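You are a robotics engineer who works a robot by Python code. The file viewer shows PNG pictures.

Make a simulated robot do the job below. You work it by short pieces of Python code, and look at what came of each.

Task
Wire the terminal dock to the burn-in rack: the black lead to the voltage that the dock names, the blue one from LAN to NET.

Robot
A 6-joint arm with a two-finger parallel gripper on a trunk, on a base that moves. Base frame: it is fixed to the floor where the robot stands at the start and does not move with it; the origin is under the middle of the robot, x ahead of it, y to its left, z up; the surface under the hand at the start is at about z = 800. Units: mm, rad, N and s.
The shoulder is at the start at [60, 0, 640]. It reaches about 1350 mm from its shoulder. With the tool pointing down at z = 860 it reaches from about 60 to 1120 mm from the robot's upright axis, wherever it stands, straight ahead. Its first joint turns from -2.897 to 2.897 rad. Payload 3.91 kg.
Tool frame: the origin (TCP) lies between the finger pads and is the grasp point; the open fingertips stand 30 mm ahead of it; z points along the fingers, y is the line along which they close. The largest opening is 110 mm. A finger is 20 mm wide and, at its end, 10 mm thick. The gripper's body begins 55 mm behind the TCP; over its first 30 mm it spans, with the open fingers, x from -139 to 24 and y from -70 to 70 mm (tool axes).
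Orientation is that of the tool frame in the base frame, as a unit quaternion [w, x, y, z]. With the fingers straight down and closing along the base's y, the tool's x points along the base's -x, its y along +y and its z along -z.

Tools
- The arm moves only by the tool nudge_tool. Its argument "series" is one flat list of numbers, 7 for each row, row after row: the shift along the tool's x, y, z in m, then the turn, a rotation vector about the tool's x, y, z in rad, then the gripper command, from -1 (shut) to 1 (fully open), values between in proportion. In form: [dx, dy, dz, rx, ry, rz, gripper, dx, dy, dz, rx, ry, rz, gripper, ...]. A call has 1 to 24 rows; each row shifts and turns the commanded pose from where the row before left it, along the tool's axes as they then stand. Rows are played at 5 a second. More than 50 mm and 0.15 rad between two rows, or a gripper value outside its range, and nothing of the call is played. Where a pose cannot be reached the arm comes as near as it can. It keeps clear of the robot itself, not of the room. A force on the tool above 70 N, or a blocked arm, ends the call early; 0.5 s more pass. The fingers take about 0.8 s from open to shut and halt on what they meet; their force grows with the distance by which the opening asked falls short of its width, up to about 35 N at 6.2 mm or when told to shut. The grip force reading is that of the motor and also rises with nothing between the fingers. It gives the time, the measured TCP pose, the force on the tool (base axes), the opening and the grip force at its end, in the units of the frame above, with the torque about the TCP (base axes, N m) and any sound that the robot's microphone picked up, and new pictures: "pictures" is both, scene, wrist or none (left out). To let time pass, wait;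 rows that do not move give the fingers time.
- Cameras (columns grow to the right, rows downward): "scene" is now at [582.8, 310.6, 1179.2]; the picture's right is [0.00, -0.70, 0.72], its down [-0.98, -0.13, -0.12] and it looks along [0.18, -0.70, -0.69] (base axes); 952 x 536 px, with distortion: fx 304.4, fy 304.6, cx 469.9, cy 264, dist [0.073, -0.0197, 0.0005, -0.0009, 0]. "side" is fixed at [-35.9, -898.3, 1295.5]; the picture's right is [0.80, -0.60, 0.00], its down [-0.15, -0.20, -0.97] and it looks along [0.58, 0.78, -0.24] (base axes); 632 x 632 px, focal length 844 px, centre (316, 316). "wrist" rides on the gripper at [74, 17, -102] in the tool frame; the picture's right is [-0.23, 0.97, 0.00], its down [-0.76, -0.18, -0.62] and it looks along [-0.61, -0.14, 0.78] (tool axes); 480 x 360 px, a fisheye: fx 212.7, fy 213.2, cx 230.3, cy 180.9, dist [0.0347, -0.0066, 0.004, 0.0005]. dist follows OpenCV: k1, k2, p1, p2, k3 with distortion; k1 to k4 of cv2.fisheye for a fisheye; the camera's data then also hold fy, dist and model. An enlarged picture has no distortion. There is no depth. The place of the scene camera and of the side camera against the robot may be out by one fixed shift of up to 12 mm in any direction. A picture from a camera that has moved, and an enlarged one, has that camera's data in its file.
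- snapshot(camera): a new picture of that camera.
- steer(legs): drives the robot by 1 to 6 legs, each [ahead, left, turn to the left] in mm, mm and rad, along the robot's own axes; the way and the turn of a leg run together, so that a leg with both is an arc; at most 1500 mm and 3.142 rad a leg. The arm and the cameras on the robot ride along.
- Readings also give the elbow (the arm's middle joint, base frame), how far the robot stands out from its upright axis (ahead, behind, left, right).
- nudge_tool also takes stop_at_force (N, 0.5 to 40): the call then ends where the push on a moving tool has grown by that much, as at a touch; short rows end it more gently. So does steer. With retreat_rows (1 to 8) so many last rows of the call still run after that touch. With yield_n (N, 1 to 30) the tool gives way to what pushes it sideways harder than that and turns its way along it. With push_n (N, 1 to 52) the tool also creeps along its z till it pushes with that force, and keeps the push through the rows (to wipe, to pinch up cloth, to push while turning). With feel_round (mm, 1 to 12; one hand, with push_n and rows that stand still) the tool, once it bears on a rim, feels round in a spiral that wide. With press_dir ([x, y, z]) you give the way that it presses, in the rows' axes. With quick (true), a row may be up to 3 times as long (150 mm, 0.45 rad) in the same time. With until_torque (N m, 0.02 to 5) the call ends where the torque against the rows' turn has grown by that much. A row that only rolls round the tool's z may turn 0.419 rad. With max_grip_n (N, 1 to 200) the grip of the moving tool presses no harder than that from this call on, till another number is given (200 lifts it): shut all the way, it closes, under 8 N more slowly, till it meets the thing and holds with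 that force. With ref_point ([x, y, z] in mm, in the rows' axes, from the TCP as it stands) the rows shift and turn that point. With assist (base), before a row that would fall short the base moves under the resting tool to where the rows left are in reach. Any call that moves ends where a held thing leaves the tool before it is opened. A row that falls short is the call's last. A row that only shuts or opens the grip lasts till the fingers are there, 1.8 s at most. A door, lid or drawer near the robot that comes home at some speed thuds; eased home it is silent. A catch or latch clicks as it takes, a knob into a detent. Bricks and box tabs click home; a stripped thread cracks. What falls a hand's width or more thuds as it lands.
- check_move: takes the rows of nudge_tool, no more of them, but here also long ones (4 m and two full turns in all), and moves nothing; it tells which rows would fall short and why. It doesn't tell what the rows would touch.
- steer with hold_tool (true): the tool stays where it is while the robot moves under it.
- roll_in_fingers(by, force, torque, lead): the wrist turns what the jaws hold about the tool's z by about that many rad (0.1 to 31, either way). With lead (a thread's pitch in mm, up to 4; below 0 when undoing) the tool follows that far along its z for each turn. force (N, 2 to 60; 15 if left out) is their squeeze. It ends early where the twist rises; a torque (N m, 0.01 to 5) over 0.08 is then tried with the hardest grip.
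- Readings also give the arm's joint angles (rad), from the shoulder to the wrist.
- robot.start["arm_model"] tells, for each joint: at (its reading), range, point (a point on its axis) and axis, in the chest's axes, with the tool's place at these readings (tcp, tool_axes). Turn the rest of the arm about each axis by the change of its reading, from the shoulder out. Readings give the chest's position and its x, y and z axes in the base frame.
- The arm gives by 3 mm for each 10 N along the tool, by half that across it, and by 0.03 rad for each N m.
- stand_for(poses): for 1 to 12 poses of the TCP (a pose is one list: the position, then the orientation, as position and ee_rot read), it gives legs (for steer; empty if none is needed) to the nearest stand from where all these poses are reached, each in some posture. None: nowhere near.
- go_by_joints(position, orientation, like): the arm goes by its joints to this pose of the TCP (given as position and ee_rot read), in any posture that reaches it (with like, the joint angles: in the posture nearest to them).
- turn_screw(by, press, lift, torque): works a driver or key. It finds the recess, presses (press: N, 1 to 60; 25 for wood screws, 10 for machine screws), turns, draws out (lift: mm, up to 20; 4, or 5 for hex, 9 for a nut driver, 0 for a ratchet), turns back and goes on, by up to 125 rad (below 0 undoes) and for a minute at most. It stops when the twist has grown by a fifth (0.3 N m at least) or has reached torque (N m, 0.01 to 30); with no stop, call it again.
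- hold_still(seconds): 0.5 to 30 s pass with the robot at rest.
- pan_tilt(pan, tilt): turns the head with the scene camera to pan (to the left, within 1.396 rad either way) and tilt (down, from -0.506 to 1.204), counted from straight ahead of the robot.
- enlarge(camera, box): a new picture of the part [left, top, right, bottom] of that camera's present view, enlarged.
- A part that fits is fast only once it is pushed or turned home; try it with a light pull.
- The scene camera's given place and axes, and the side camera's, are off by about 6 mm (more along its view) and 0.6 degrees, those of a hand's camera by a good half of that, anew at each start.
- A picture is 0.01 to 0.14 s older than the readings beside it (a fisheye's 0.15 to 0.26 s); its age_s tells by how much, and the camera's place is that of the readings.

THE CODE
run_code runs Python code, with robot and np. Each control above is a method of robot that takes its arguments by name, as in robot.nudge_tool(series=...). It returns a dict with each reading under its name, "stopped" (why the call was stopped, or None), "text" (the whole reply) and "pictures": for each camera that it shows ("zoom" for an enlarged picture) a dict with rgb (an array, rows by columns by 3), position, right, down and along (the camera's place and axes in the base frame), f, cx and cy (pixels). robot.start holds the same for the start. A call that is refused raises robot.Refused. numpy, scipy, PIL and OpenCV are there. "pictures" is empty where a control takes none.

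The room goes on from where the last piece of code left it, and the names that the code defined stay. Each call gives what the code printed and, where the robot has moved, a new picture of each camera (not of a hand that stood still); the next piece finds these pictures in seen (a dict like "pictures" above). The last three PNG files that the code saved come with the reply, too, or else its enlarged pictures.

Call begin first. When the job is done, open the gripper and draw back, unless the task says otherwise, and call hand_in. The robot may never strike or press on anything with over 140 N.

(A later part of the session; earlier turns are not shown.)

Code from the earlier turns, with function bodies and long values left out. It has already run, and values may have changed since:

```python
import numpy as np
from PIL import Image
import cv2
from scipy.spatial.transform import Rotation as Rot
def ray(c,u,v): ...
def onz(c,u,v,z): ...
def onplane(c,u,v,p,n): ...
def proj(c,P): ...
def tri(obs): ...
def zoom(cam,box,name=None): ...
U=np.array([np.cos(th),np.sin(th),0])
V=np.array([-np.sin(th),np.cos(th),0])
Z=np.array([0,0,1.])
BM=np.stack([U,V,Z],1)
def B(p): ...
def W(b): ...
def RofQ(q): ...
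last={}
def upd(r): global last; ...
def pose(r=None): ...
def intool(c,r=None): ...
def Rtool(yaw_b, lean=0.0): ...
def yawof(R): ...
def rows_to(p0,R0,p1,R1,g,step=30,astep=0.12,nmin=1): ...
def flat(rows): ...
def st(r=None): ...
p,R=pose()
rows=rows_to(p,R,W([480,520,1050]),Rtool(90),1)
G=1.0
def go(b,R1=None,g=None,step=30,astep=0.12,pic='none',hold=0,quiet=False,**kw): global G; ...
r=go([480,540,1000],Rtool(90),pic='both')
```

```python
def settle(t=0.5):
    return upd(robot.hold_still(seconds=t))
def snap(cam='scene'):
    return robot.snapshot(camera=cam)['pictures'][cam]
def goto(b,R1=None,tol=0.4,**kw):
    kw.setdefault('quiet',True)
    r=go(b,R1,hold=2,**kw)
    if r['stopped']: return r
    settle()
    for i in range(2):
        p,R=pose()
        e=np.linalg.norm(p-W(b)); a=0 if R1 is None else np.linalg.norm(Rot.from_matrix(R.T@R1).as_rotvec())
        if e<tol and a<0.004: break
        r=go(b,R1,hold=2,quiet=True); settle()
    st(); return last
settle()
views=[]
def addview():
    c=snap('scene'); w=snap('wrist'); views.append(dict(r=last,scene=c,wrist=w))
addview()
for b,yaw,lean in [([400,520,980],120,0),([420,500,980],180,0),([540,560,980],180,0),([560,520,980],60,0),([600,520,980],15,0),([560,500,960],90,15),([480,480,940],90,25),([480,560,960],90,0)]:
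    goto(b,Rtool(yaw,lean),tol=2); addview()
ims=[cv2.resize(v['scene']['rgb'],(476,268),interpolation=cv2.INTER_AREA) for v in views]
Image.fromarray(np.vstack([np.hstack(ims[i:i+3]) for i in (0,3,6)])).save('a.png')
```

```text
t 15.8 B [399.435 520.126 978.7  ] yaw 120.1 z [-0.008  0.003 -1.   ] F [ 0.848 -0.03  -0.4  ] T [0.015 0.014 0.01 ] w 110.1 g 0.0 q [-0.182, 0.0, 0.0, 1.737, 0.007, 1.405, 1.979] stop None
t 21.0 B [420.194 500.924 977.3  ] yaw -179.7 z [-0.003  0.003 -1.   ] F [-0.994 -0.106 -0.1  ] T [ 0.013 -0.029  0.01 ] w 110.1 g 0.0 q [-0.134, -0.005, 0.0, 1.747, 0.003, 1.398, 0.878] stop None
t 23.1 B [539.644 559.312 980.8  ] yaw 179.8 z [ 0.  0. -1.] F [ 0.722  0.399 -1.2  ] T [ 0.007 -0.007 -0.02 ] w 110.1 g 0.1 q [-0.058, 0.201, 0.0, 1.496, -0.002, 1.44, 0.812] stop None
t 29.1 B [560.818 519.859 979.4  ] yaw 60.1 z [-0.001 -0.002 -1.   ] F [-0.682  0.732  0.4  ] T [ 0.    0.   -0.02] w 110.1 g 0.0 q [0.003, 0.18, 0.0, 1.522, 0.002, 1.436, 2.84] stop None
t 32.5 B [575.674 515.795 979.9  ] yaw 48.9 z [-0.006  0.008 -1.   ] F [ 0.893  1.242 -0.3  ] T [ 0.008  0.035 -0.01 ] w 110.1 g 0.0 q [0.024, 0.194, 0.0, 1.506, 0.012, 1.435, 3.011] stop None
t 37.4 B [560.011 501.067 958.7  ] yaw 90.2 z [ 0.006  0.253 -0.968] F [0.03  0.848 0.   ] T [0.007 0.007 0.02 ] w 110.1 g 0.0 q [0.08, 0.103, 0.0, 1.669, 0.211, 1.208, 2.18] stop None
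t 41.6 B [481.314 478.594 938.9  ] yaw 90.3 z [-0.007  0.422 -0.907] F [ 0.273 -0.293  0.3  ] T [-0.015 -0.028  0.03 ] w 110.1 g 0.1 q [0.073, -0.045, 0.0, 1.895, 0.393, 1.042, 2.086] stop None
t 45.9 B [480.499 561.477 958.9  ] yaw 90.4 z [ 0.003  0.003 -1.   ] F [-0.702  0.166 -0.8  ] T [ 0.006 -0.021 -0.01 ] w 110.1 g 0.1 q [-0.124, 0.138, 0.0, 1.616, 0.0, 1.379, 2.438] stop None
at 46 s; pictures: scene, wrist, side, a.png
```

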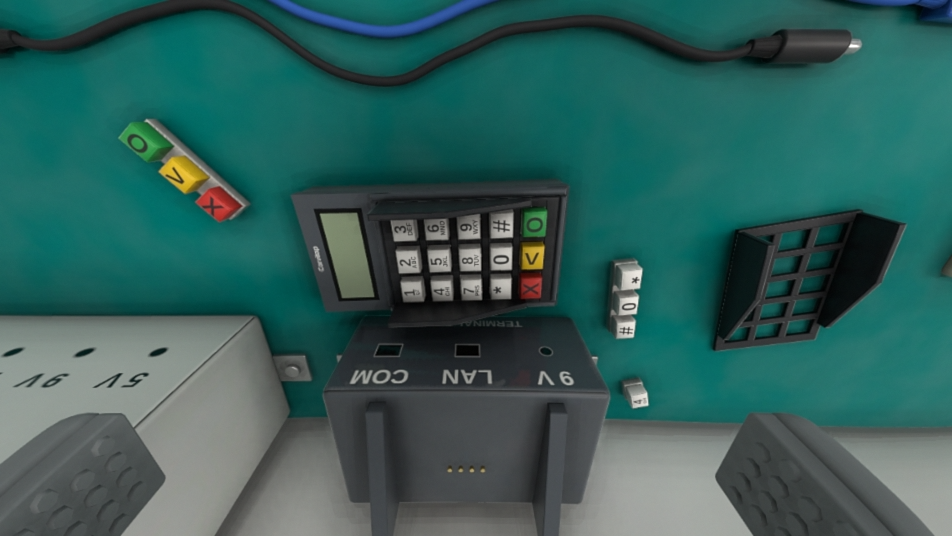

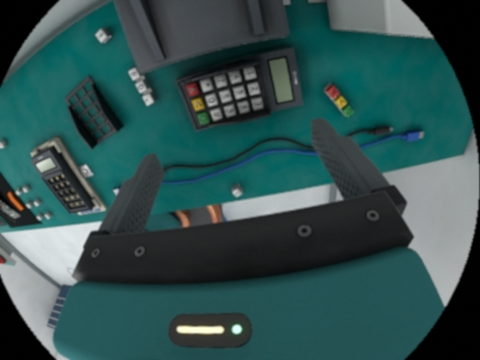

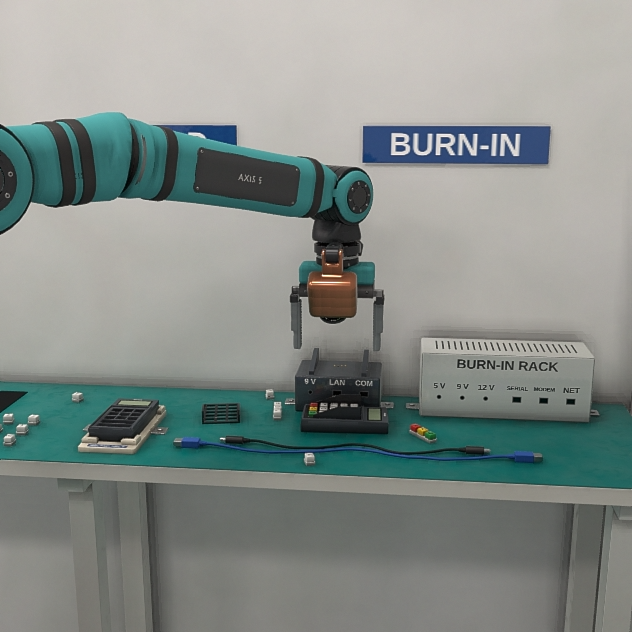

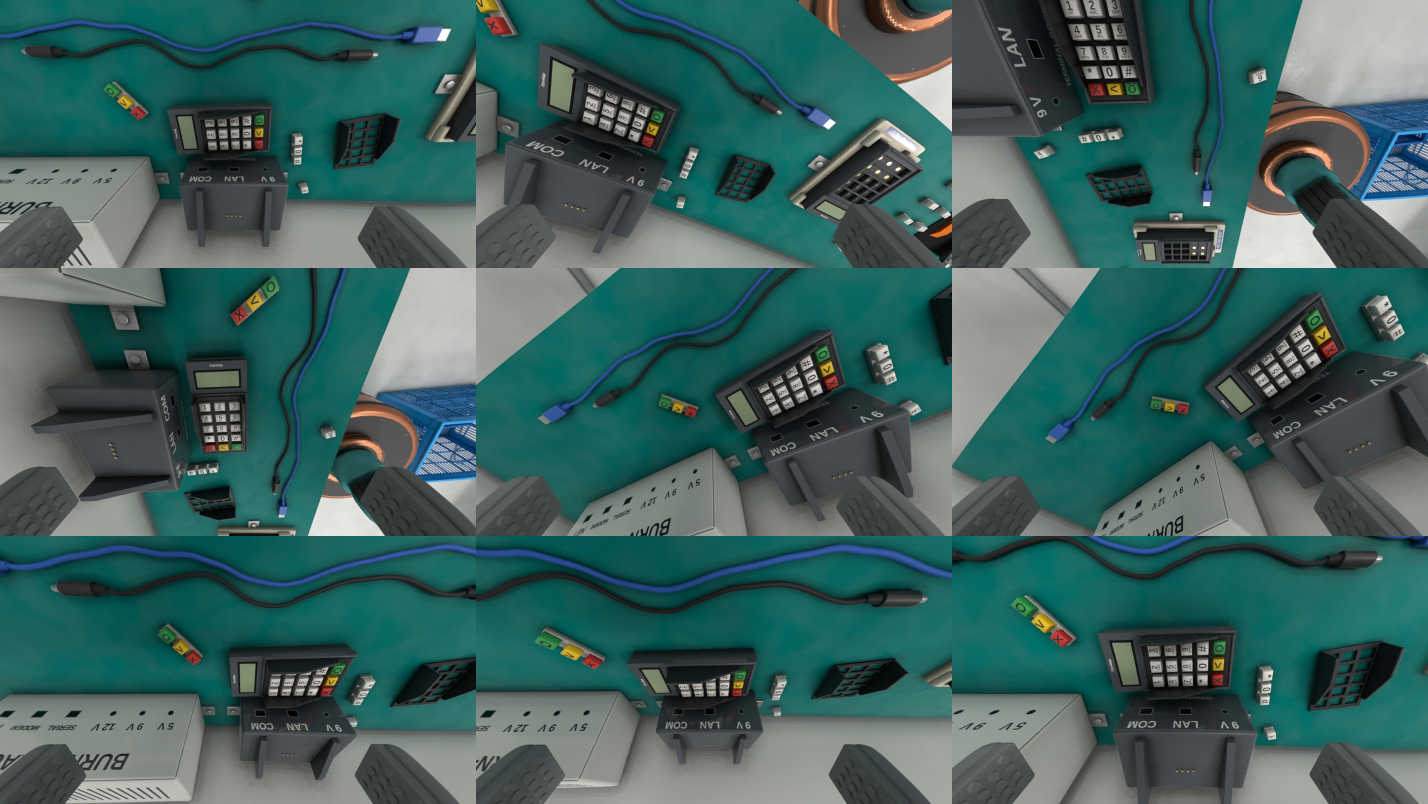

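```python
from scipy.optimize import least_squares
def ortho(c,o,ax,ay,w,h,res):
    # o: bench centre, ax, ay: bench axes ; returns image
    gx,gy=np.meshgrid((np.arange(w)-(w-1)/2)*res,(np.arange(h)-(h-1)/2)*res)
    P=np.array(o,float)+gx[...,None]*np.array(ax,float)+gy[...,None]*np.array(ay,float)
    Pw=P.reshape(-1,3)@BM.T
    uv=proj(c,Pw).reshape(h,w,2).astype(np.float32)
    dep=((Pw-c['position'])@c['along']).reshape(h,w)
    uv[dep<1]=-100
    return cv2.remap(c['rgb'],uv[...,0],uv[...,1],cv2.INTER_CUBIC)
TOP=((1,0,0),(0,-1,0));FR=((1,0,0),(0,0,-1))
ims=[ortho(v['scene'],[500,560,824],*TOP,476,268,0.7) for v in views]
Image.fromarray(np.vstack([np.hstack(ims[i:i+3]) for i in (0,3,6)])).save('a.png')
ims=[ortho(v['scene'],[570,628.5,840],*FR,476,168,0.8) for v in views]
Image.fromarray(np.vstack([np.hstack(ims[i:i+3]) for i in (0,3,6)])).save('b.png')
```

```text
at 46 s; pictures: a.png, b.png
```

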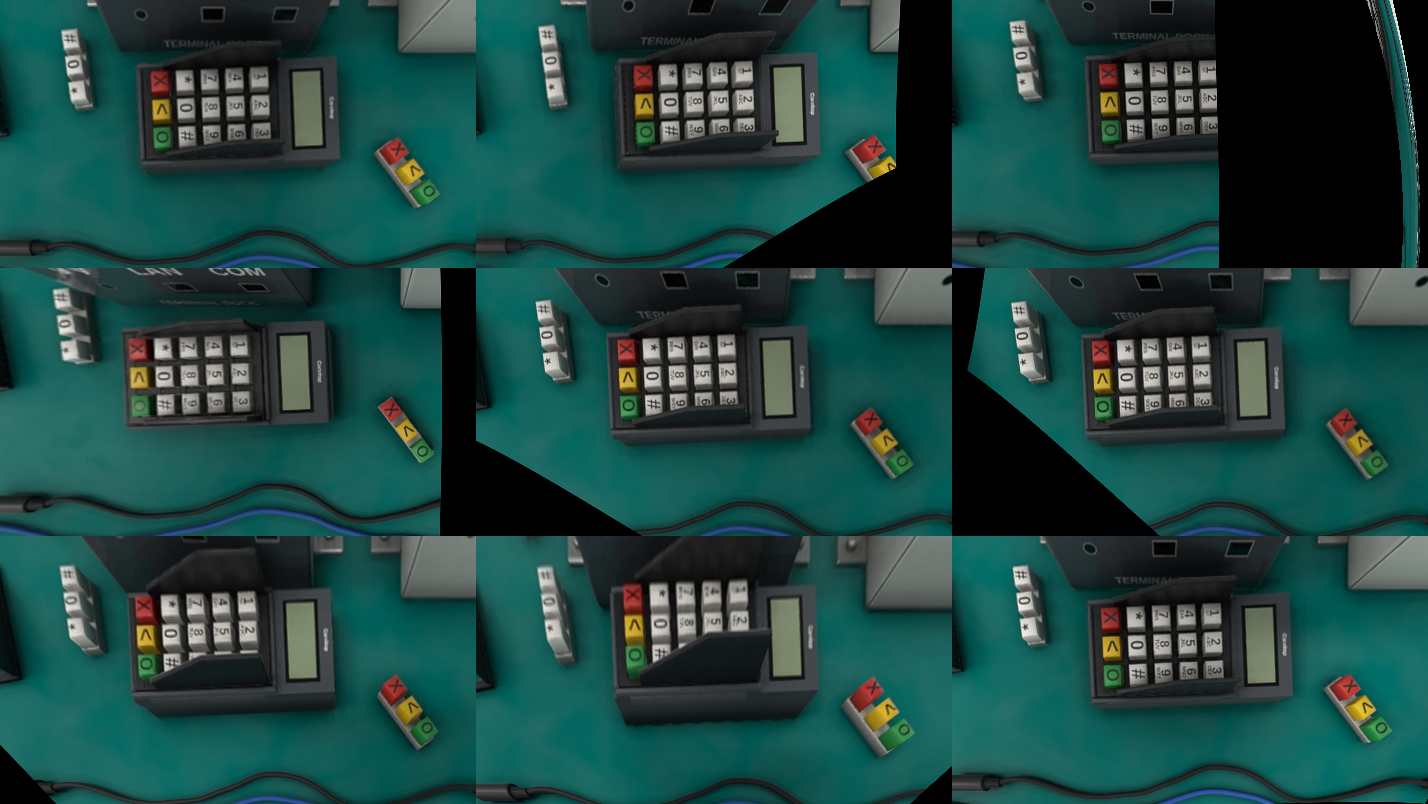

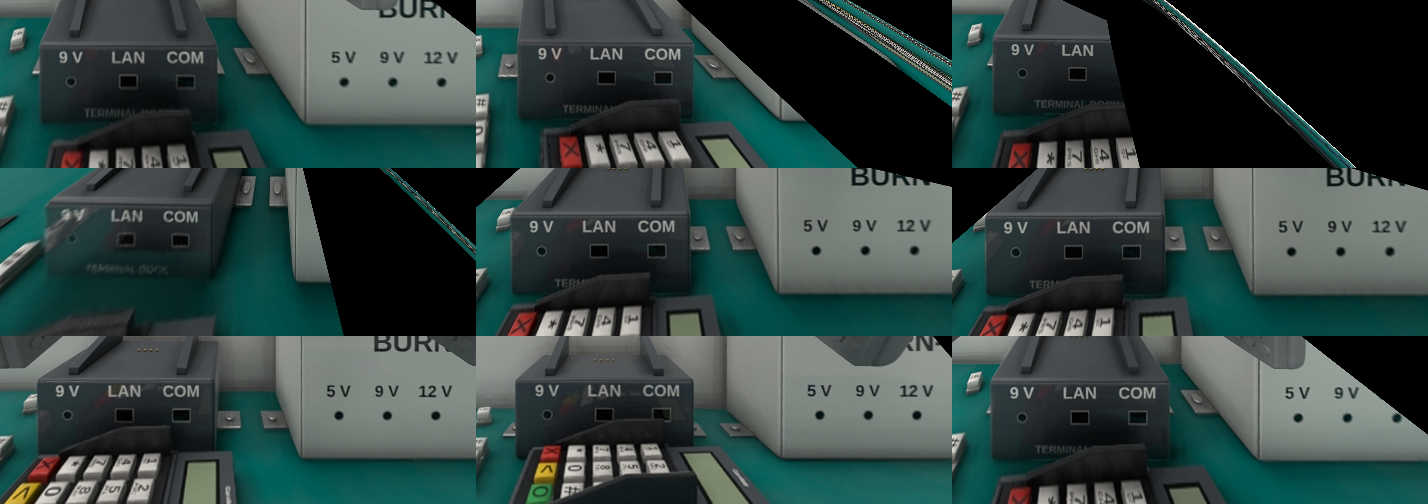

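```python
def corr(c,x):
    A=np.stack([c['right'],c['down'],c['along']],1)
    u_,_,vt=np.linalg.svd(A);A=u_@vt
    d=dict(c); d['position']=np.array(c['position'])+A@x[:3]
    A2=A@Rot.from_rotvec(x[3:6]).as_matrix()
    d['right'],d['down'],d['along']=A2.T
    return d
def gray(im): return im.astype(np.float32).mean(2)
def match(cref,c,o,ax,sz,srch,res=0.25):
    n=[int(s/res)|1 for s in sz]; m=int(srch/res)
    T=gray(ortho(cref,o,*ax,n[0],n[1],res)); I=gray(ortho(c,o,*ax,n[0]+2*m,n[1]+2*m,res))
    T=cv2.GaussianBlur(T,(0,0),1.2);I=cv2.GaussianBlur(I,(0,0),1.2)
    S=cv2.matchTemplate(I,T,cv2.TM_CCOEFF_NORMED)
    j,i=np.unravel_index(S.argmax(),S.shape)
    if not(0<i<2*m and 0<j<2*m): return None,0
    dx=0.5*(S[j,i-1]-S[j,i+1])/(S[j,i-1]-2*S[j,i]+S[j,i+1]);dy=0.5*(S[j-1,i]-S[j+1,i])/(S[j-1,i]-2*S[j,i]+S[j+1,i])
    P=np.array(o,float)+(i+dx-m)*res*np.array(ax[0])+(j+dy-m)*res*np.array(ax[1])
    return proj(c,W(P))[0],S[j,i]
F=[]
def t0(px,py): return [500+(px-237.5)*.7,560-(py-133.5)*.7,824]
def f0(px,py): return [570+(px-237.5)*.8,628.5,840-(py-83.5)*.8]
for n,p,sz in [('d9',(71,82),(10,10)),('LAN',(128,81),(20,15)),('COM',(185,81),(20,15)),('l9',(71,58),(22,14)),('lLAN',(128,57),(30,14)),('lCOM',(185,57),(32,14)),('r5',(344,82),(12,12)),('r9',(392,82),(12,12)),('r12',(441,82),(12,12)),('lr5',(344,58),(24,14)),('lr9',(392,58),(24,14)),('lr12',(441,58),(30,14))]:
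    F.append([n,f0(*p),FR,sz])
for n,p in [('X',(160,82)),('<',(161,110)),('O',(162,138)),('*',(184,80)),('0',(185,108)),('7',(209,79)),('8',(210,107)),('4',(234,78)),('5',(235,106)),('1',(259,77)),('2',(260,105))]:
    F.append([n,t0(*p),TOP,(10,11)])
c0=views[0]['scene']
def onzB(c,b,z): 
    uv=proj(c,W(b))[0]; return B(onz(c,*uv,z))
F.append(['disp',onzB(c0,t0(307,108),819),TOP,(30,60)])
for n,p in [('s#',(70,38)),('s0',(73,63)),('s*',(77,89)),('sX',(396,150)),('s<',(412,170)),('sO',(428,191))]:
    F.append([n,onzB(c0,t0(*p),813),TOP,(9,9)])
ref=[proj(c0,W(f[1]))[0] for f in F]
X=np.zeros(6); PB=np.array([f[1] for f in F],float)
for it,srch in enumerate([7,3,2]):
    cs=[corr(v['scene'],X) for v in views]; obs=[]
    for k,f in enumerate(F):
        nrm=np.cross(f[2][0],f[2][1]); o=B(onplane(cs[0],*ref[k],W(PB[k]),W(nrm)))
        obs.append((0,k,ref[k]))
        for i in range(1,len(views)):
            uv0=proj(cs[i],W(o))[0]
            if not(10<uv0[0]<942 and 10<uv0[1]<526): continue
            uv,s=match(cs[0],cs[i],o,f[2],f[3],srch)
            if s>0.85: obs.append((i,k,uv))
    def res(x):
        cs=[corr(v['scene'],x[:6]) for v in views];P=x[6:].reshape(-1,3)@BM.T
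        pr=[proj(c,P) for c in cs]
        return np.concatenate([pr[i][k]-uv for i,k,uv in obs]+[x[:3]/30,(x[6:]-PB.ravel())/300])
    s=least_squares(res,np.r_[X,PB.ravel()],loss='soft_l1',f_scale=0.3,x_scale=np.r_[1,1,1,.003,.003,.003,np.ones(PB.size)],max_nfev=40)
    X=s.x[:6];PB=s.x[6:].reshape(-1,3);e=s.fun[:2*len(obs)].reshape(-1,2)
    print(len(obs),X[:3],np.degrees(X[3:]),np.median(np.linalg.norm(e,axis=1)))
for i in range(len(views)):
    m=[j for j,o in enumerate(obs) if o[0]==i]; print(i,len(m),np.median(e[m],0),np.median(np.linalg.norm(e[m],axis=1)))
for k,f in enumerate(F): print(f[0],PB[k],sum(o[1]==k for o in obs))
```

```text
171 [3.488 0.693 5.472] [ 0.407  0.301 -0.217] 0.07103034985352656
237 [3.484 0.763 5.295] [ 0.404  0.296 -0.212] 0.08703339125313565
237 [3.485 0.762 5.298] [ 0.404  0.296 -0.212] 0.08643549221623553
0 30 [0.024 0.023] 0.07131077261037388
1 22 [-0.012  0.016] 0.055990944337415006
2 17 [0.038 0.013] 0.06977252531812794
3 20 [0.022 0.074] 0.16551636503464712
4 30 [ 0.021 -0.017] 0.051589894131659694
5 30 [0.015 0.001] 0.05469271453497891
6 30 [-0.084 -0.001] 0.1157838383114273
7 30 [ 0.101 -0.017] 0.1491892699736419
8 28 [-0.076 -0.001] 0.10979955169900996
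d9 [433.67  624.318 842.818] 9
LAN [477.408 624.387 843.518] 9
COM [521.202 624.364 843.871] 8
l9 [433.621 624.677 861.024] 8
lLAN [477.538 624.714 861.959] 9
lCOM [521.341 624.778 861.936] 8
r5 [642.608 624.545 843.305] 6
r9 [679.103 624.6   843.371] 6
r12 [716.186 624.552 843.532] 5
lr5 [642.993 624.959 861.288] 6
lr9 [679.537 624.994 861.358] 6
lr12 [716.714 624.966 861.497] 5
X [444.059 587.81  835.445] 9
< [444.767 569.808 835.616] 9
O [445.518 551.898 835.605] 8
* [459.512 589.204 835.409] 9
0 [460.197 571.179 835.475] 9
7 [475.57  589.824 835.428] 9
8 [476.28  571.952 835.418] 8
4 [491.554 590.534 835.418] 9
5 [492.259 572.69  835.457] 9
1 [507.472 591.22  835.353] 9
2 [508.205 573.248 835.575] 7
disp [540.834 575.24  827.975] 8
s# [379.157 626.046 821.564] 9
s0 [381.277 608.828 821.566] 9
s* [383.986 590.999 821.472] 9
sX [604.515 549.796 821.663] 8
s< [615.749 536.086 821.595] 7
sO [626.873 521.638 821.63 ] 7
at 46 s; pictures: none, as the robot has not moved
```

```python
from PIL import ImageDraw
XS=X.copy()
def cam(c): return corr(c,XS)
def grid(c,o,ax,w,h,res,step=10,name=None):
    im=Image.fromarray(ortho(c,o,*ax,w,h,res)); d=ImageDraw.Draw(im,'RGBA')
    a0=np.array(ax[0]);a1=np.array(ax[1]);i0=np.abs(a0).argmax();i1=np.abs(a1).argmax()
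    for t in np.arange(np.floor((o[i0]-w*res/2)/step)*step,o[i0]+w*res/2,step):
        x=(t-o[i0])/a0[i0]/res+(w-1)/2; d.line([x,0,x,h],fill=(255,255,0,60)); d.text((x+2,0),'%d'%t,fill=(255,255,0,255))
    for t in np.arange(np.floor((o[i1]-h*res/2)/step)*step,o[i1]+h*res/2,step):
        y=(t-o[i1])/a1[i1]/res+(h-1)/2; d.line([0,y,w,y],fill=(255,255,0,60)); d.text((0,y-11),'%d'%t,fill=(255,255,0,255))
    if name: im.save(name)
    return im
zs=zoom('side',[280,250,390,360],'a.png')
grid(cam(views[3]['scene']),[495,575,828],TOP,1000,640,0.18,name='b.png')
grid(cam(views[8]['scene']),[495,575,828],TOP,1000,640,0.18,name='c.png')
```

```text
at 46 s; pictures: a.png, b.png, c.png
```

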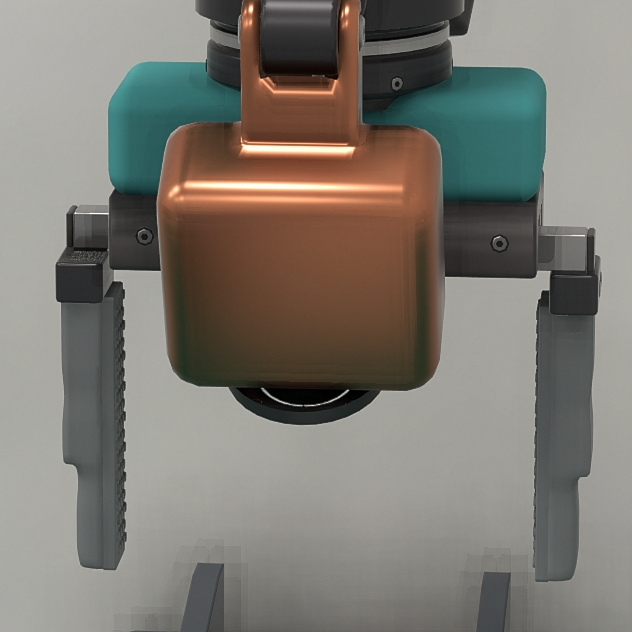

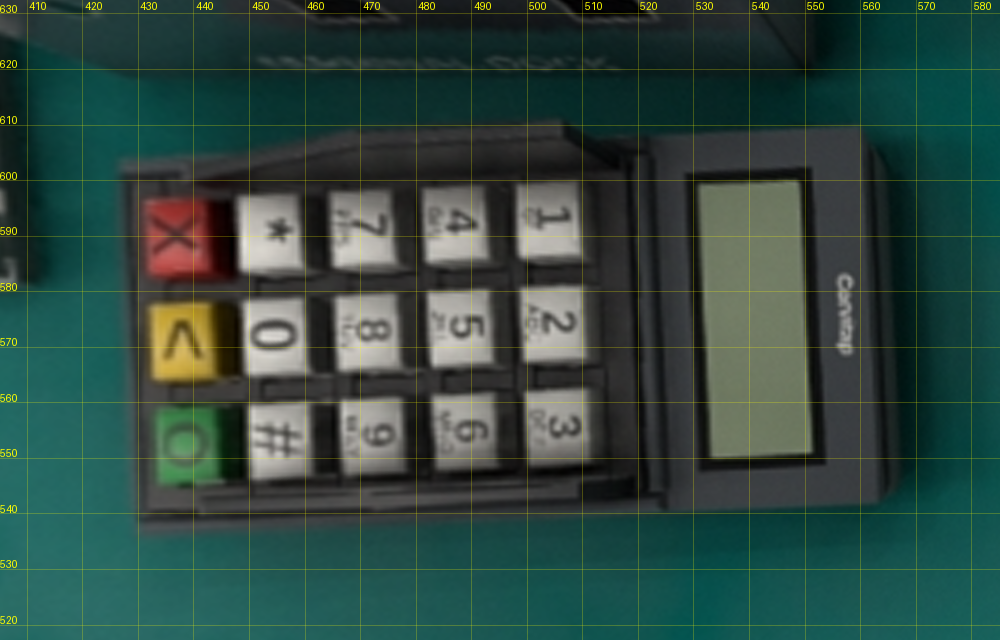

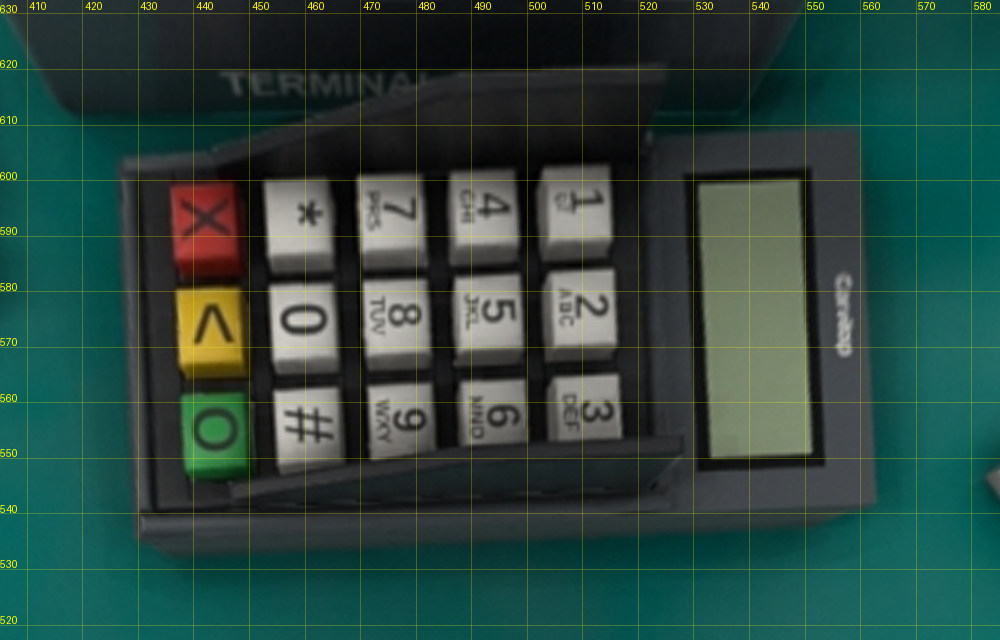

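```python
grid(cam(views[0]['scene']),[510,540,811.5],TOP,1400,560,0.42,step=20,name='a.png')
PAD0=np.array([494.8,573.0]);PADA=2.45
def gw(w): return w/110*2-1
r=goto([494.8,565,960],Rtool(180+PADA),g=gw(76))
r=goto([494.8,570.8,925],Rtool(180+PADA))
c=cam(snap());
```

```text
t 52.4 B [495.696 563.061 961.3  ] yaw -177.6 z [-0.003  0.003 -1.   ] F [-0.131  0.288 -1.1  ] T [ 0.007 -0.007 -0.02 ] w 76.0 g 0.1 q [-0.106, 0.159, 0.0, 1.585, 0.005, 1.393, 0.813] stop None
t 56.2 B [492.575 570.814 926.6  ] yaw -177.5 z [-0.005  0.002 -1.   ] F [0.517 0.618 0.4  ] T [-0.008 -0.021 -0.05 ] w 76.0 g 0.1 q [-0.117, 0.173, 0.0, 1.632, 0.003, 1.335, 0.822] stop None
at 56 s; pictures: scene, wrist, side, a.png
```

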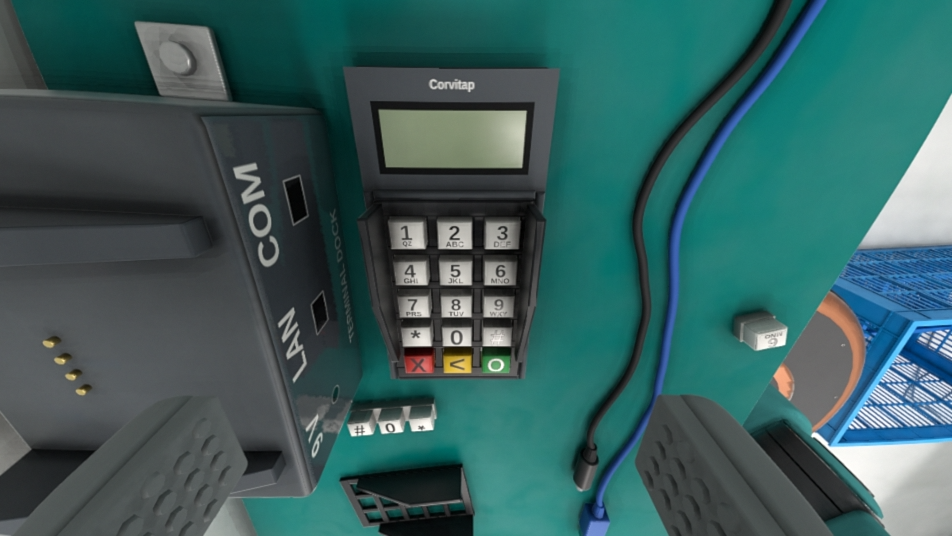

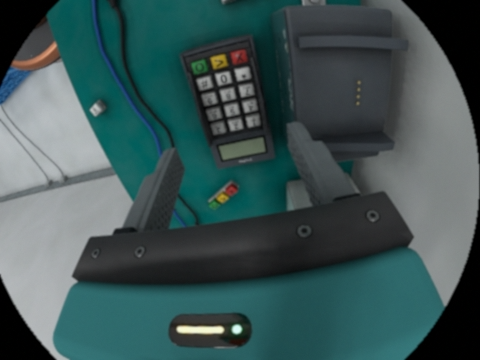

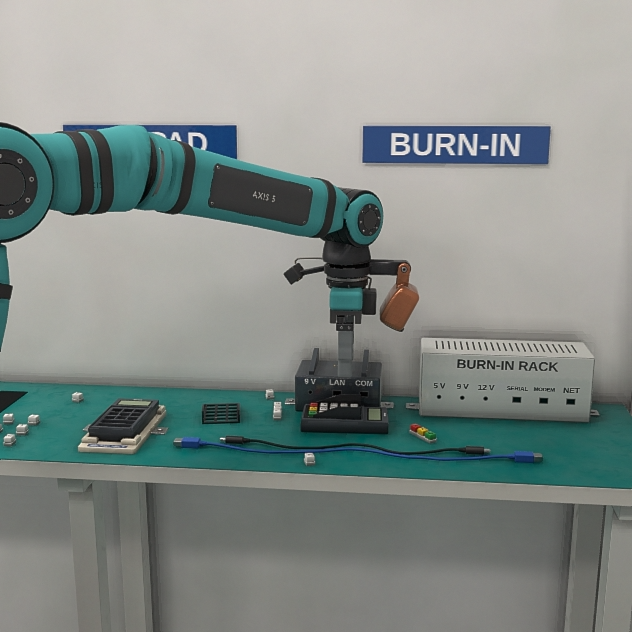

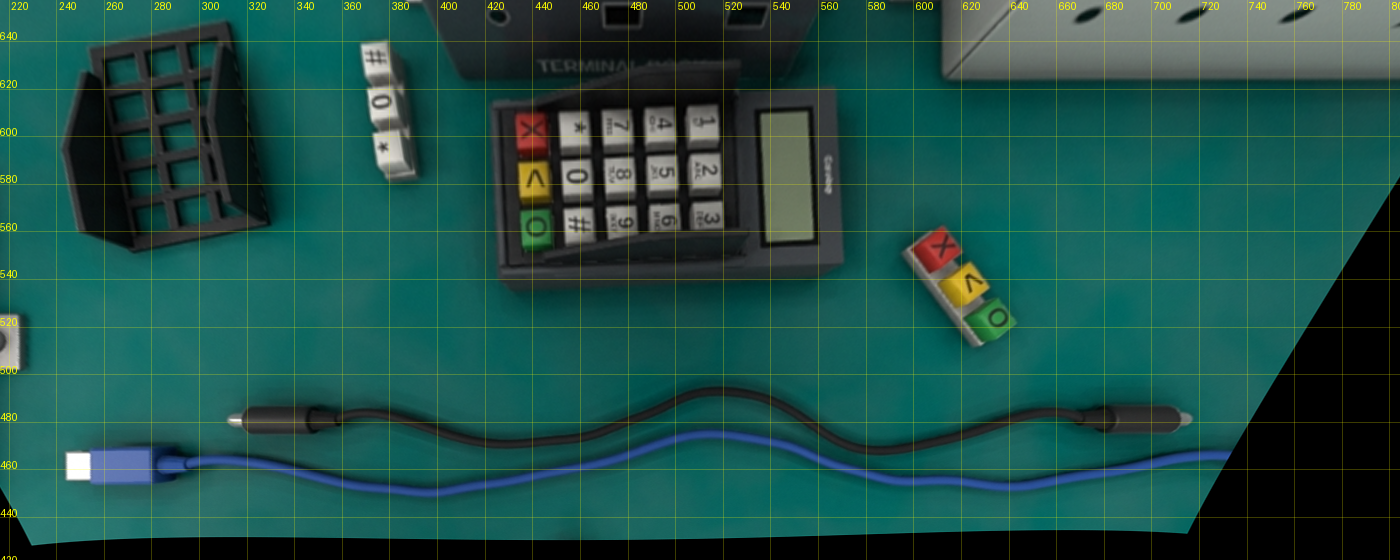

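```python
def step(db,hold=2,rv=(0,0,0),**kw):
    p,R=pose()
    rows=[list(R.T@W(db)/1000)+list(R.T@W(rv))+[G]]+[[0]*6+[G]]*hold
    return upd(robot.nudge_tool(series=flat(rows),**kw))
def pb(): 
    p,R=pose(); return B(p)
print(pb())
for d in [(0,0,0)]*2+[(1,0,0)]*4+[(-1,0,0)]*4+[(0,-1,0)]*4+[(0,1,0)]*4+[(0,0,-1)]*4+[(0,0,1)]*4:
    a=pb();step(d);b=pb(); print(d,b-a,b,B(pose()[1][:,2])[:2],last['time'])
```

```text
[492.575 570.814 926.6  ]
(0, 0, 0) [0. 0. 0.] [492.575 570.814 926.6  ] [-0.006 -0.   ] 56.9
(0, 0, 0) [0. 0. 0.] [492.575 570.814 926.6  ] [-0.006 -0.   ] 57.6
(1, 0, 0) [ 1.839  1.987 -1.2  ] [494.414 572.8   925.4  ] [-0.006 -0.   ] 58.4
(1, 0, 0) [ 0.424 -0.015 -0.3  ] [494.838 572.785 925.1  ] [-0.006 -0.   ] 59.1
(1, 0, 0) [ 0.881 -1.093  0.6  ] [495.719 571.693 925.7  ] [-0.006 -0.   ] 59.7
(1, 0, 0) [ 2.188 -0.148 -0.5  ] [497.907 571.545 925.2  ] [-0.006 -0.   ] 60.4
(-1, 0, 0) [ 0.068 -0.073  0.1  ] [497.975 571.471 925.3  ] [-0.006 -0.   ] 61.1
(-1, 0, 0) [-2.11   0.358  0.5  ] [495.865 571.829 925.8  ] [-0.006 -0.   ] 61.8
(-1, 0, 0) [-0.555  0.303 -0.6  ] [495.31  572.132 925.2  ] [-0.006 -0.   ] 62.5
(-1, 0, 0) [-0.502 -0.194 -0.3  ] [494.808 571.937 924.9  ] [-0.006 -0.   ] 63.2
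(0, -1, 0) [-0.181 -1.126  0.1  ] [494.626 570.812 925.   ] [-0.006 -0.   ] 64.2
(0, -1, 0) [0.57  0.121 1.7  ] [495.197 570.933 926.7  ] [-0.005  0.002] 64.9
(0, -1, 0) [ 0.798 -1.443 -1.4  ] [495.995 569.49  925.3  ] [-0.005  0.002] 65.6
(0, -1, 0) [ 0.068 -0.073  0.   ] [496.063 569.416 925.3  ] [-0.006 -0.   ] 66.3
(0, 1, 0) [-0.717 -0.258 -0.4  ] [495.346 569.159 924.9  ] [-0.006 -0.   ] 67.0
(0, 1, 0) [1.113 1.446 0.4  ] [496.459 570.605 925.3  ] [-0.006 -0.   ] 67.8
(0, 1, 0) [-0.399  0.722  1.3  ] [496.06  571.327 926.6  ] [-0.006 -0.   ] 68.4
(0, 1, 0) [ 0.116 -0.712  0.2  ] [496.176 570.615 926.8  ] [-0.006 -0.   ] 69.1
(0, 0, -1) [-0.286  1.921 -2.1  ] [495.89  572.536 924.7  ] [-0.006 -0.   ] 69.8
(0, 0, -1) [-1.179  0.679  0.5  ] [494.712 573.214 925.2  ] [-0.006 -0.   ] 70.5
(0, 0, -1) [-1.108 -1.305 -1.8  ] [493.604 571.909 923.4  ] [-0.006 -0.   ] 71.2
(0, 0, -1) [ 0.   0.  -0.2] [493.604 571.909 923.2  ] [-0.006 -0.   ] 71.9
(0, 0, 1) [ 0.487 -0.23   0.7  ] [494.091 571.68  923.9  ] [-0.006 -0.   ] 72.6
(0, 0, 1) [1.078 0.457 0.2  ] [495.169 572.137 924.1  ] [-0.006 -0.   ] 73.3
(0, 0, 1) [-0.838  0.313  1.9  ] [494.331 572.45  926.   ] [-0.006 -0.   ] 74.0
(0, 0, 1) [ 2.319 -0.436  0.1  ] [496.65  572.014 926.1  ] [-0.006 -0.   ] 74.7
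at 75 s; pictures: scene, wrist, side
```

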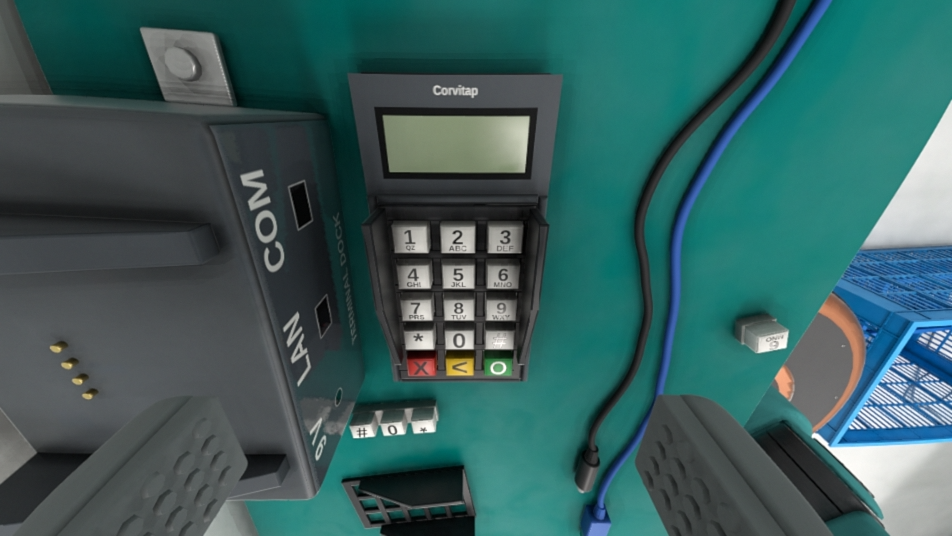

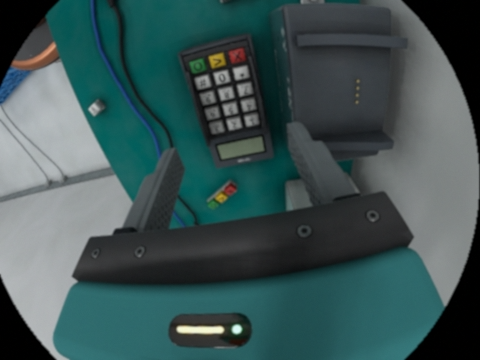

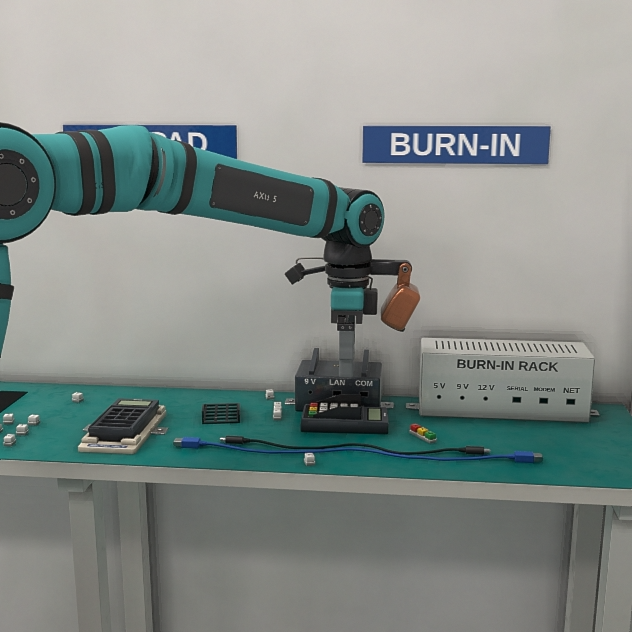

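```python
for v in views: print(intool(v['scene'],v['r'])['pos'],intool(v['wrist'],v['r'])['pos'])
def check_off(c,names=('X','<','O','*','0','8','5','2','disp')):
    out=[]
    for k,f in enumerate(F):
        if f[0] in names:
            uv,s=match(cam(views[0]['scene']),c,PB[k],f[2],f[3],4)
            if s>0.85:
                nrm=np.cross(f[2][0],f[2][1]); out.append(B(onplane(c,*uv,W(PB[k]),W(nrm)))-PB[k])
    return np.median(out,0),len(out)
for d in [(0,0,0),(0.2,0,0),(0.2,0,0),(0.2,0,0),(0.05,0,0),(0.05,0,0),(-0.5,0,0),(0,-0.5,0),(0,-0.5,0),(0,0,0)]:
    a=pb();r=step(d,pictures='scene');b=pb(); c=cam(r['pictures']['scene']); print(d,b-a,b,check_off(c))
```

```text
[-60.103   0.913 -21.2  ] [ 73.109  17.449 -99.7  ]
[-58.891   0.081 -24.187] [  75.244   16.859 -102.895]
[-58.64   -0.44  -23.096] [  73.957   15.779 -102.608]
[-60.055  -0.284 -21.7  ] [  73.253   16.834 -101.7  ]
[-59.657   0.555 -22.982] [  74.308   17.605 -103.052]
[-59.331   0.418 -22.355] [  73.614   16.705 -101.885]
[-59.552  -0.412 -23.095] [  73.691   16.96  -102.296]
[-59.023  -0.508 -22.41 ] [  72.877   15.617 -101.607]
[-59.647  -0.434 -22.372] [  73.526   16.006 -102.336]
(0, 0, 0) [0. 0. 0.] [496.65  572.014 926.1  ] (array([ 0.02 , -0.105,  0.   ]), 7)
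(0.2, 0, 0) [-3.129 -0.455 -0.2  ] [493.521 571.558 925.9  ] (array([-0.03 , -0.035,  0.   ]), 7)
(0.2, 0, 0) [1.059 1.944 0.6  ] [494.58  573.502 926.5  ] (array([ 0.008, -0.028,  0.   ]), 6)
(0.2, 0, 0) [0.  0.  0.1] [494.58  573.502 926.6  ] (array([-0.012, -0.015,  0.   ]), 7)
(0.05, 0, 0) [0. 0. 0.] [494.58  573.502 926.6  ] (array([ 0.014, -0.024,  0.   ]), 7)
(0.05, 0, 0) [0. 0. 0.] [494.58  573.502 926.6  ] (array([ 0.023, -0.028,  0.   ]), 7)
(-0.5, 0, 0) [0. 0. 0.] [494.58  573.502 926.6  ] (array([ 0.024, -0.026,  0.   ]), 7)
(0, -0.5, 0) [ 1.066 -1.877 -0.6  ] [495.646 571.625 926.   ] (array([ 0.027, -0.109,  0.   ]), 7)
(0, -0.5, 0) [0. 0. 0.] [495.646 571.625 926.   ] (array([-0.024, -0.061,  0.   ]), 7)
(0, 0, 0) [0. 0. 0.] [495.646 571.625 926.   ] (array([-0.028, -0.058,  0.   ]), 7)
at 82 s; pictures: scene, wrist, side
```

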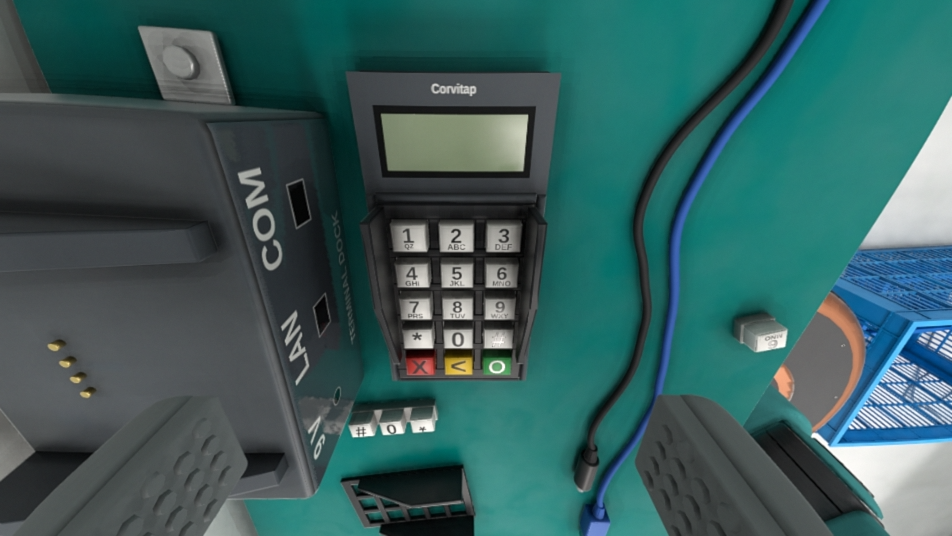

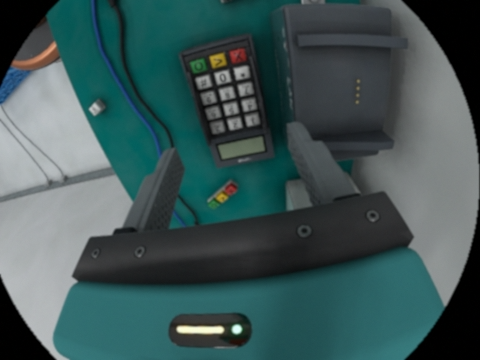

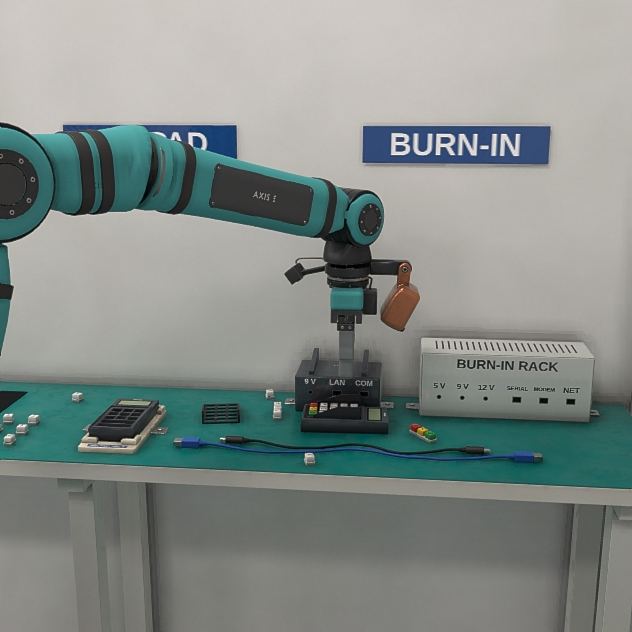

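```python
def cA(c):
    A=np.stack([c['right'],c['down'],c['along']],1);u_,_,vt=np.linalg.svd(A);return u_@vt
samples=[(v['r'],v['wrist']) for v in views]
for d in [(2,0,0),(-2,0,0),(0,-2,0),(0,2,0),(0,0,2),(0,0,-2)]*3:
    r=step(d,hold=3,pictures='wrist'); samples.append((r,r['pictures']['wrist']))
def fit_mount():
    global TW,RW
    RW=Rot.from_matrix([RofQ(r['ee_rot']).T@cA(c) for r,c in samples]).mean().as_matrix()
    ts=np.array([(cA(c)@RW.T).T@(c['position']-np.array(r['position'])) for r,c in samples]);TW=ts.mean(0)
    print(TW,ts.std(0),RW.T)
fit_mount()
def pose_from(c):
    R=cA(c)@RW.T; return c['position']-R@TW,R
for r,c in samples[9:]: 
    p,R=pose_from(c);print(B(p),B(R[:,2]),yawof(R))
```

```text
[  74.02    16.697 -101.447] [0.642 0.71  0.947] [[-0.227  0.974 -0.001]
 [-0.761 -0.178 -0.624]
 [-0.608 -0.141  0.781]]
[496.152 570.087 926.645] [-0.006 -0.001 -1.   ] -177.5910128997842
[494.73  569.641 925.047] [-0.004 -0.    -1.   ] -177.56261053053058
[494.585 570.017 925.007] [-0.006 -0.    -1.   ] -177.3948857761946
[493.412 571.016 924.57 ] [-0.006  0.001 -1.   ] -177.5811617752572
[493.113 572.04  926.574] [-0.006  0.001 -1.   ] -177.52297767198985
[494.89  569.701 925.89 ] [-0.006  0.001 -1.   ] -177.55088286724163
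[496.936 571.722 924.484] [-0.008 -0.001 -1.   ] -177.4469374912939
[493.953 572.975 925.805] [-0.006  0.    -1.   ] -177.54120004542096
[494.319 568.391 927.57 ] [-0.005  0.001 -1.   ] -177.52363898847113
[494.821 571.669 925.637] [-0.005  0.001 -1.   ] -177.477104999606
[495.346 571.101 928.673] [-0.008  0.    -1.   ] -177.46853790834908
[493.664 572.979 925.73 ] [-0.005  0.002 -1.   ] -177.51327218373862
[496.258 572.003 927.09 ] [-0.006  0.001 -1.   ] -177.51638066223603
[493.899 570.276 926.625] [-0.004  0.    -1.   ] -177.4697761197037
[493.529 568.512 926.015] [-0.004  0.001 -1.   ] -177.55324573733515
[494.61  570.298 925.778] [-0.005  0.001 -1.   ] -177.51325366216918
[493.86  571.176 925.764] [-0.006  0.002 -1.   ] -177.51974279990256
[493.899 571.815 926.172] [-0.005  0.001 -1.   ] -177.38887711148254
at 98 s; pictures: scene, wrist, side
```

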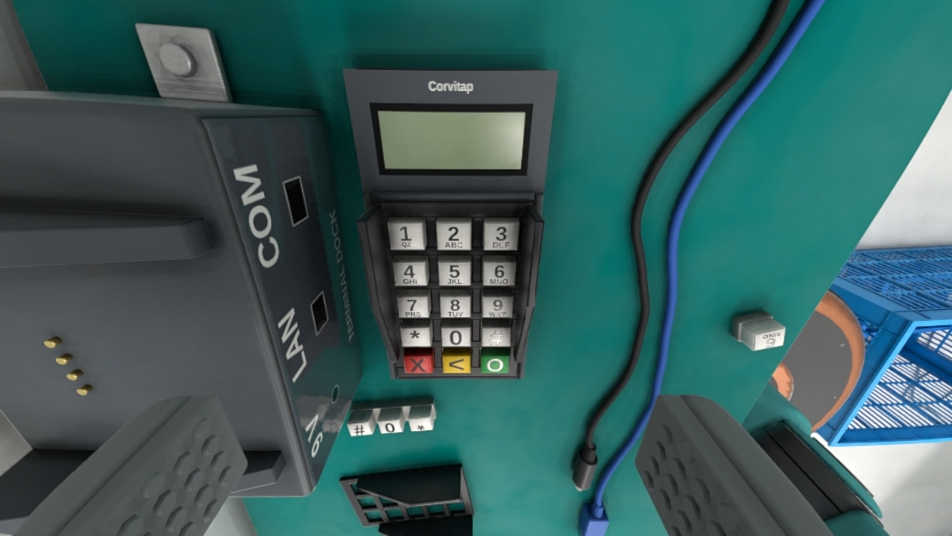

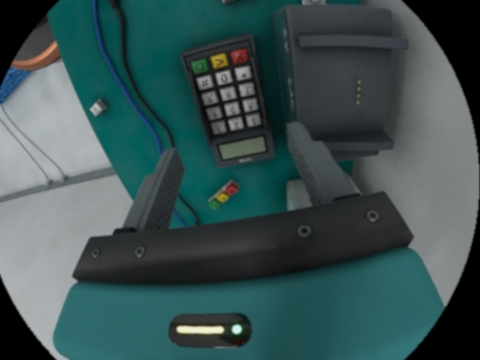

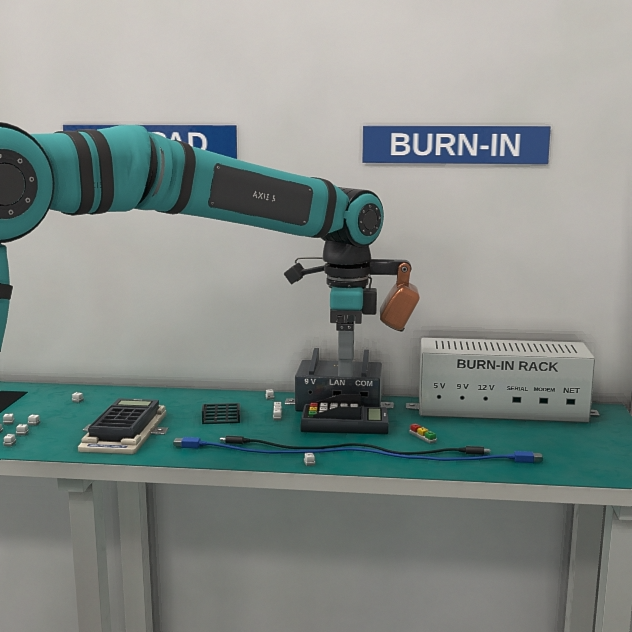

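```python
samples=[(v['r'],v['scene']) for v in views]
for d in [(2,0,0),(-2,0,0),(0,-2,0),(0,2,0),(0,0,2),(0,0,-2)]*3:
    r=step(d,hold=3,pictures='scene'); samples.append((r,r['pictures']['scene']))
fit_mount()
for r,c in samples[9:]: 
    p,R=pose_from(c);print(B(p),B(R[:,2]),yawof(R))
```

```text
[-59.41    0.273 -22.326] [0.524 0.729 0.704] [[-0.    -1.     0.001]
 [ 0.896 -0.001 -0.444]
 [ 0.444  0.001  0.896]]
[495.823 570.763 925.915] [-0.006  0.    -1.   ] -177.5026275997328
[494.044 570.341 925.6  ] [-0.006  0.001 -1.   ] -177.5094287305221
[494.19  568.562 926.009] [-0.006  0.001 -1.   ] -177.50158440491006
[495.184 570.712 925.315] [-0.006  0.    -1.   ] -177.5044844458458
[493.765 570.494 927.101] [-0.006  0.001 -1.   ] -177.5110929206938
[494.148 571.396 925.809] [-0.006  0.    -1.   ] -177.5094497856111
[495.834 571.05  926.212] [-0.006  0.    -1.   ] -177.50440556556305
[494.414 570.825 925.901] [-0.006  0.001 -1.   ] -177.5110929206938
[493.909 568.574 925.603] [-0.006  0.001 -1.   ] -177.50438472335233
[494.396 570.397 925.309] [-0.006  0.    -1.   ] -177.5094497856111
[493.858 571.125 928.103] [-0.006  0.    -1.   ] -177.51027920711746
[493.354 570.924 925.81 ] [-0.006  0.    -1.   ] -177.5034406758567
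[495.897 570.834 926.413] [-0.006  0.    -1.   ] -177.50344064642397
[494.409 570.683 926.201] [-0.006  0.001 -1.   ] -177.5110929206938
[493.938 569.423 925.907] [-0.006  0.    -1.   ] -177.508309101776
[493.472 570.22  925.703] [-0.006  0.    -1.   ] -177.51026328328976
[493.424 570.851 927.903] [-0.006  0.001 -1.   ] -177.50260623554968
[492.988 570.587 925.608] [-0.006  0.    -1.   ] -177.50612959395528
at 114 s; pictures: scene, wrist, side
```

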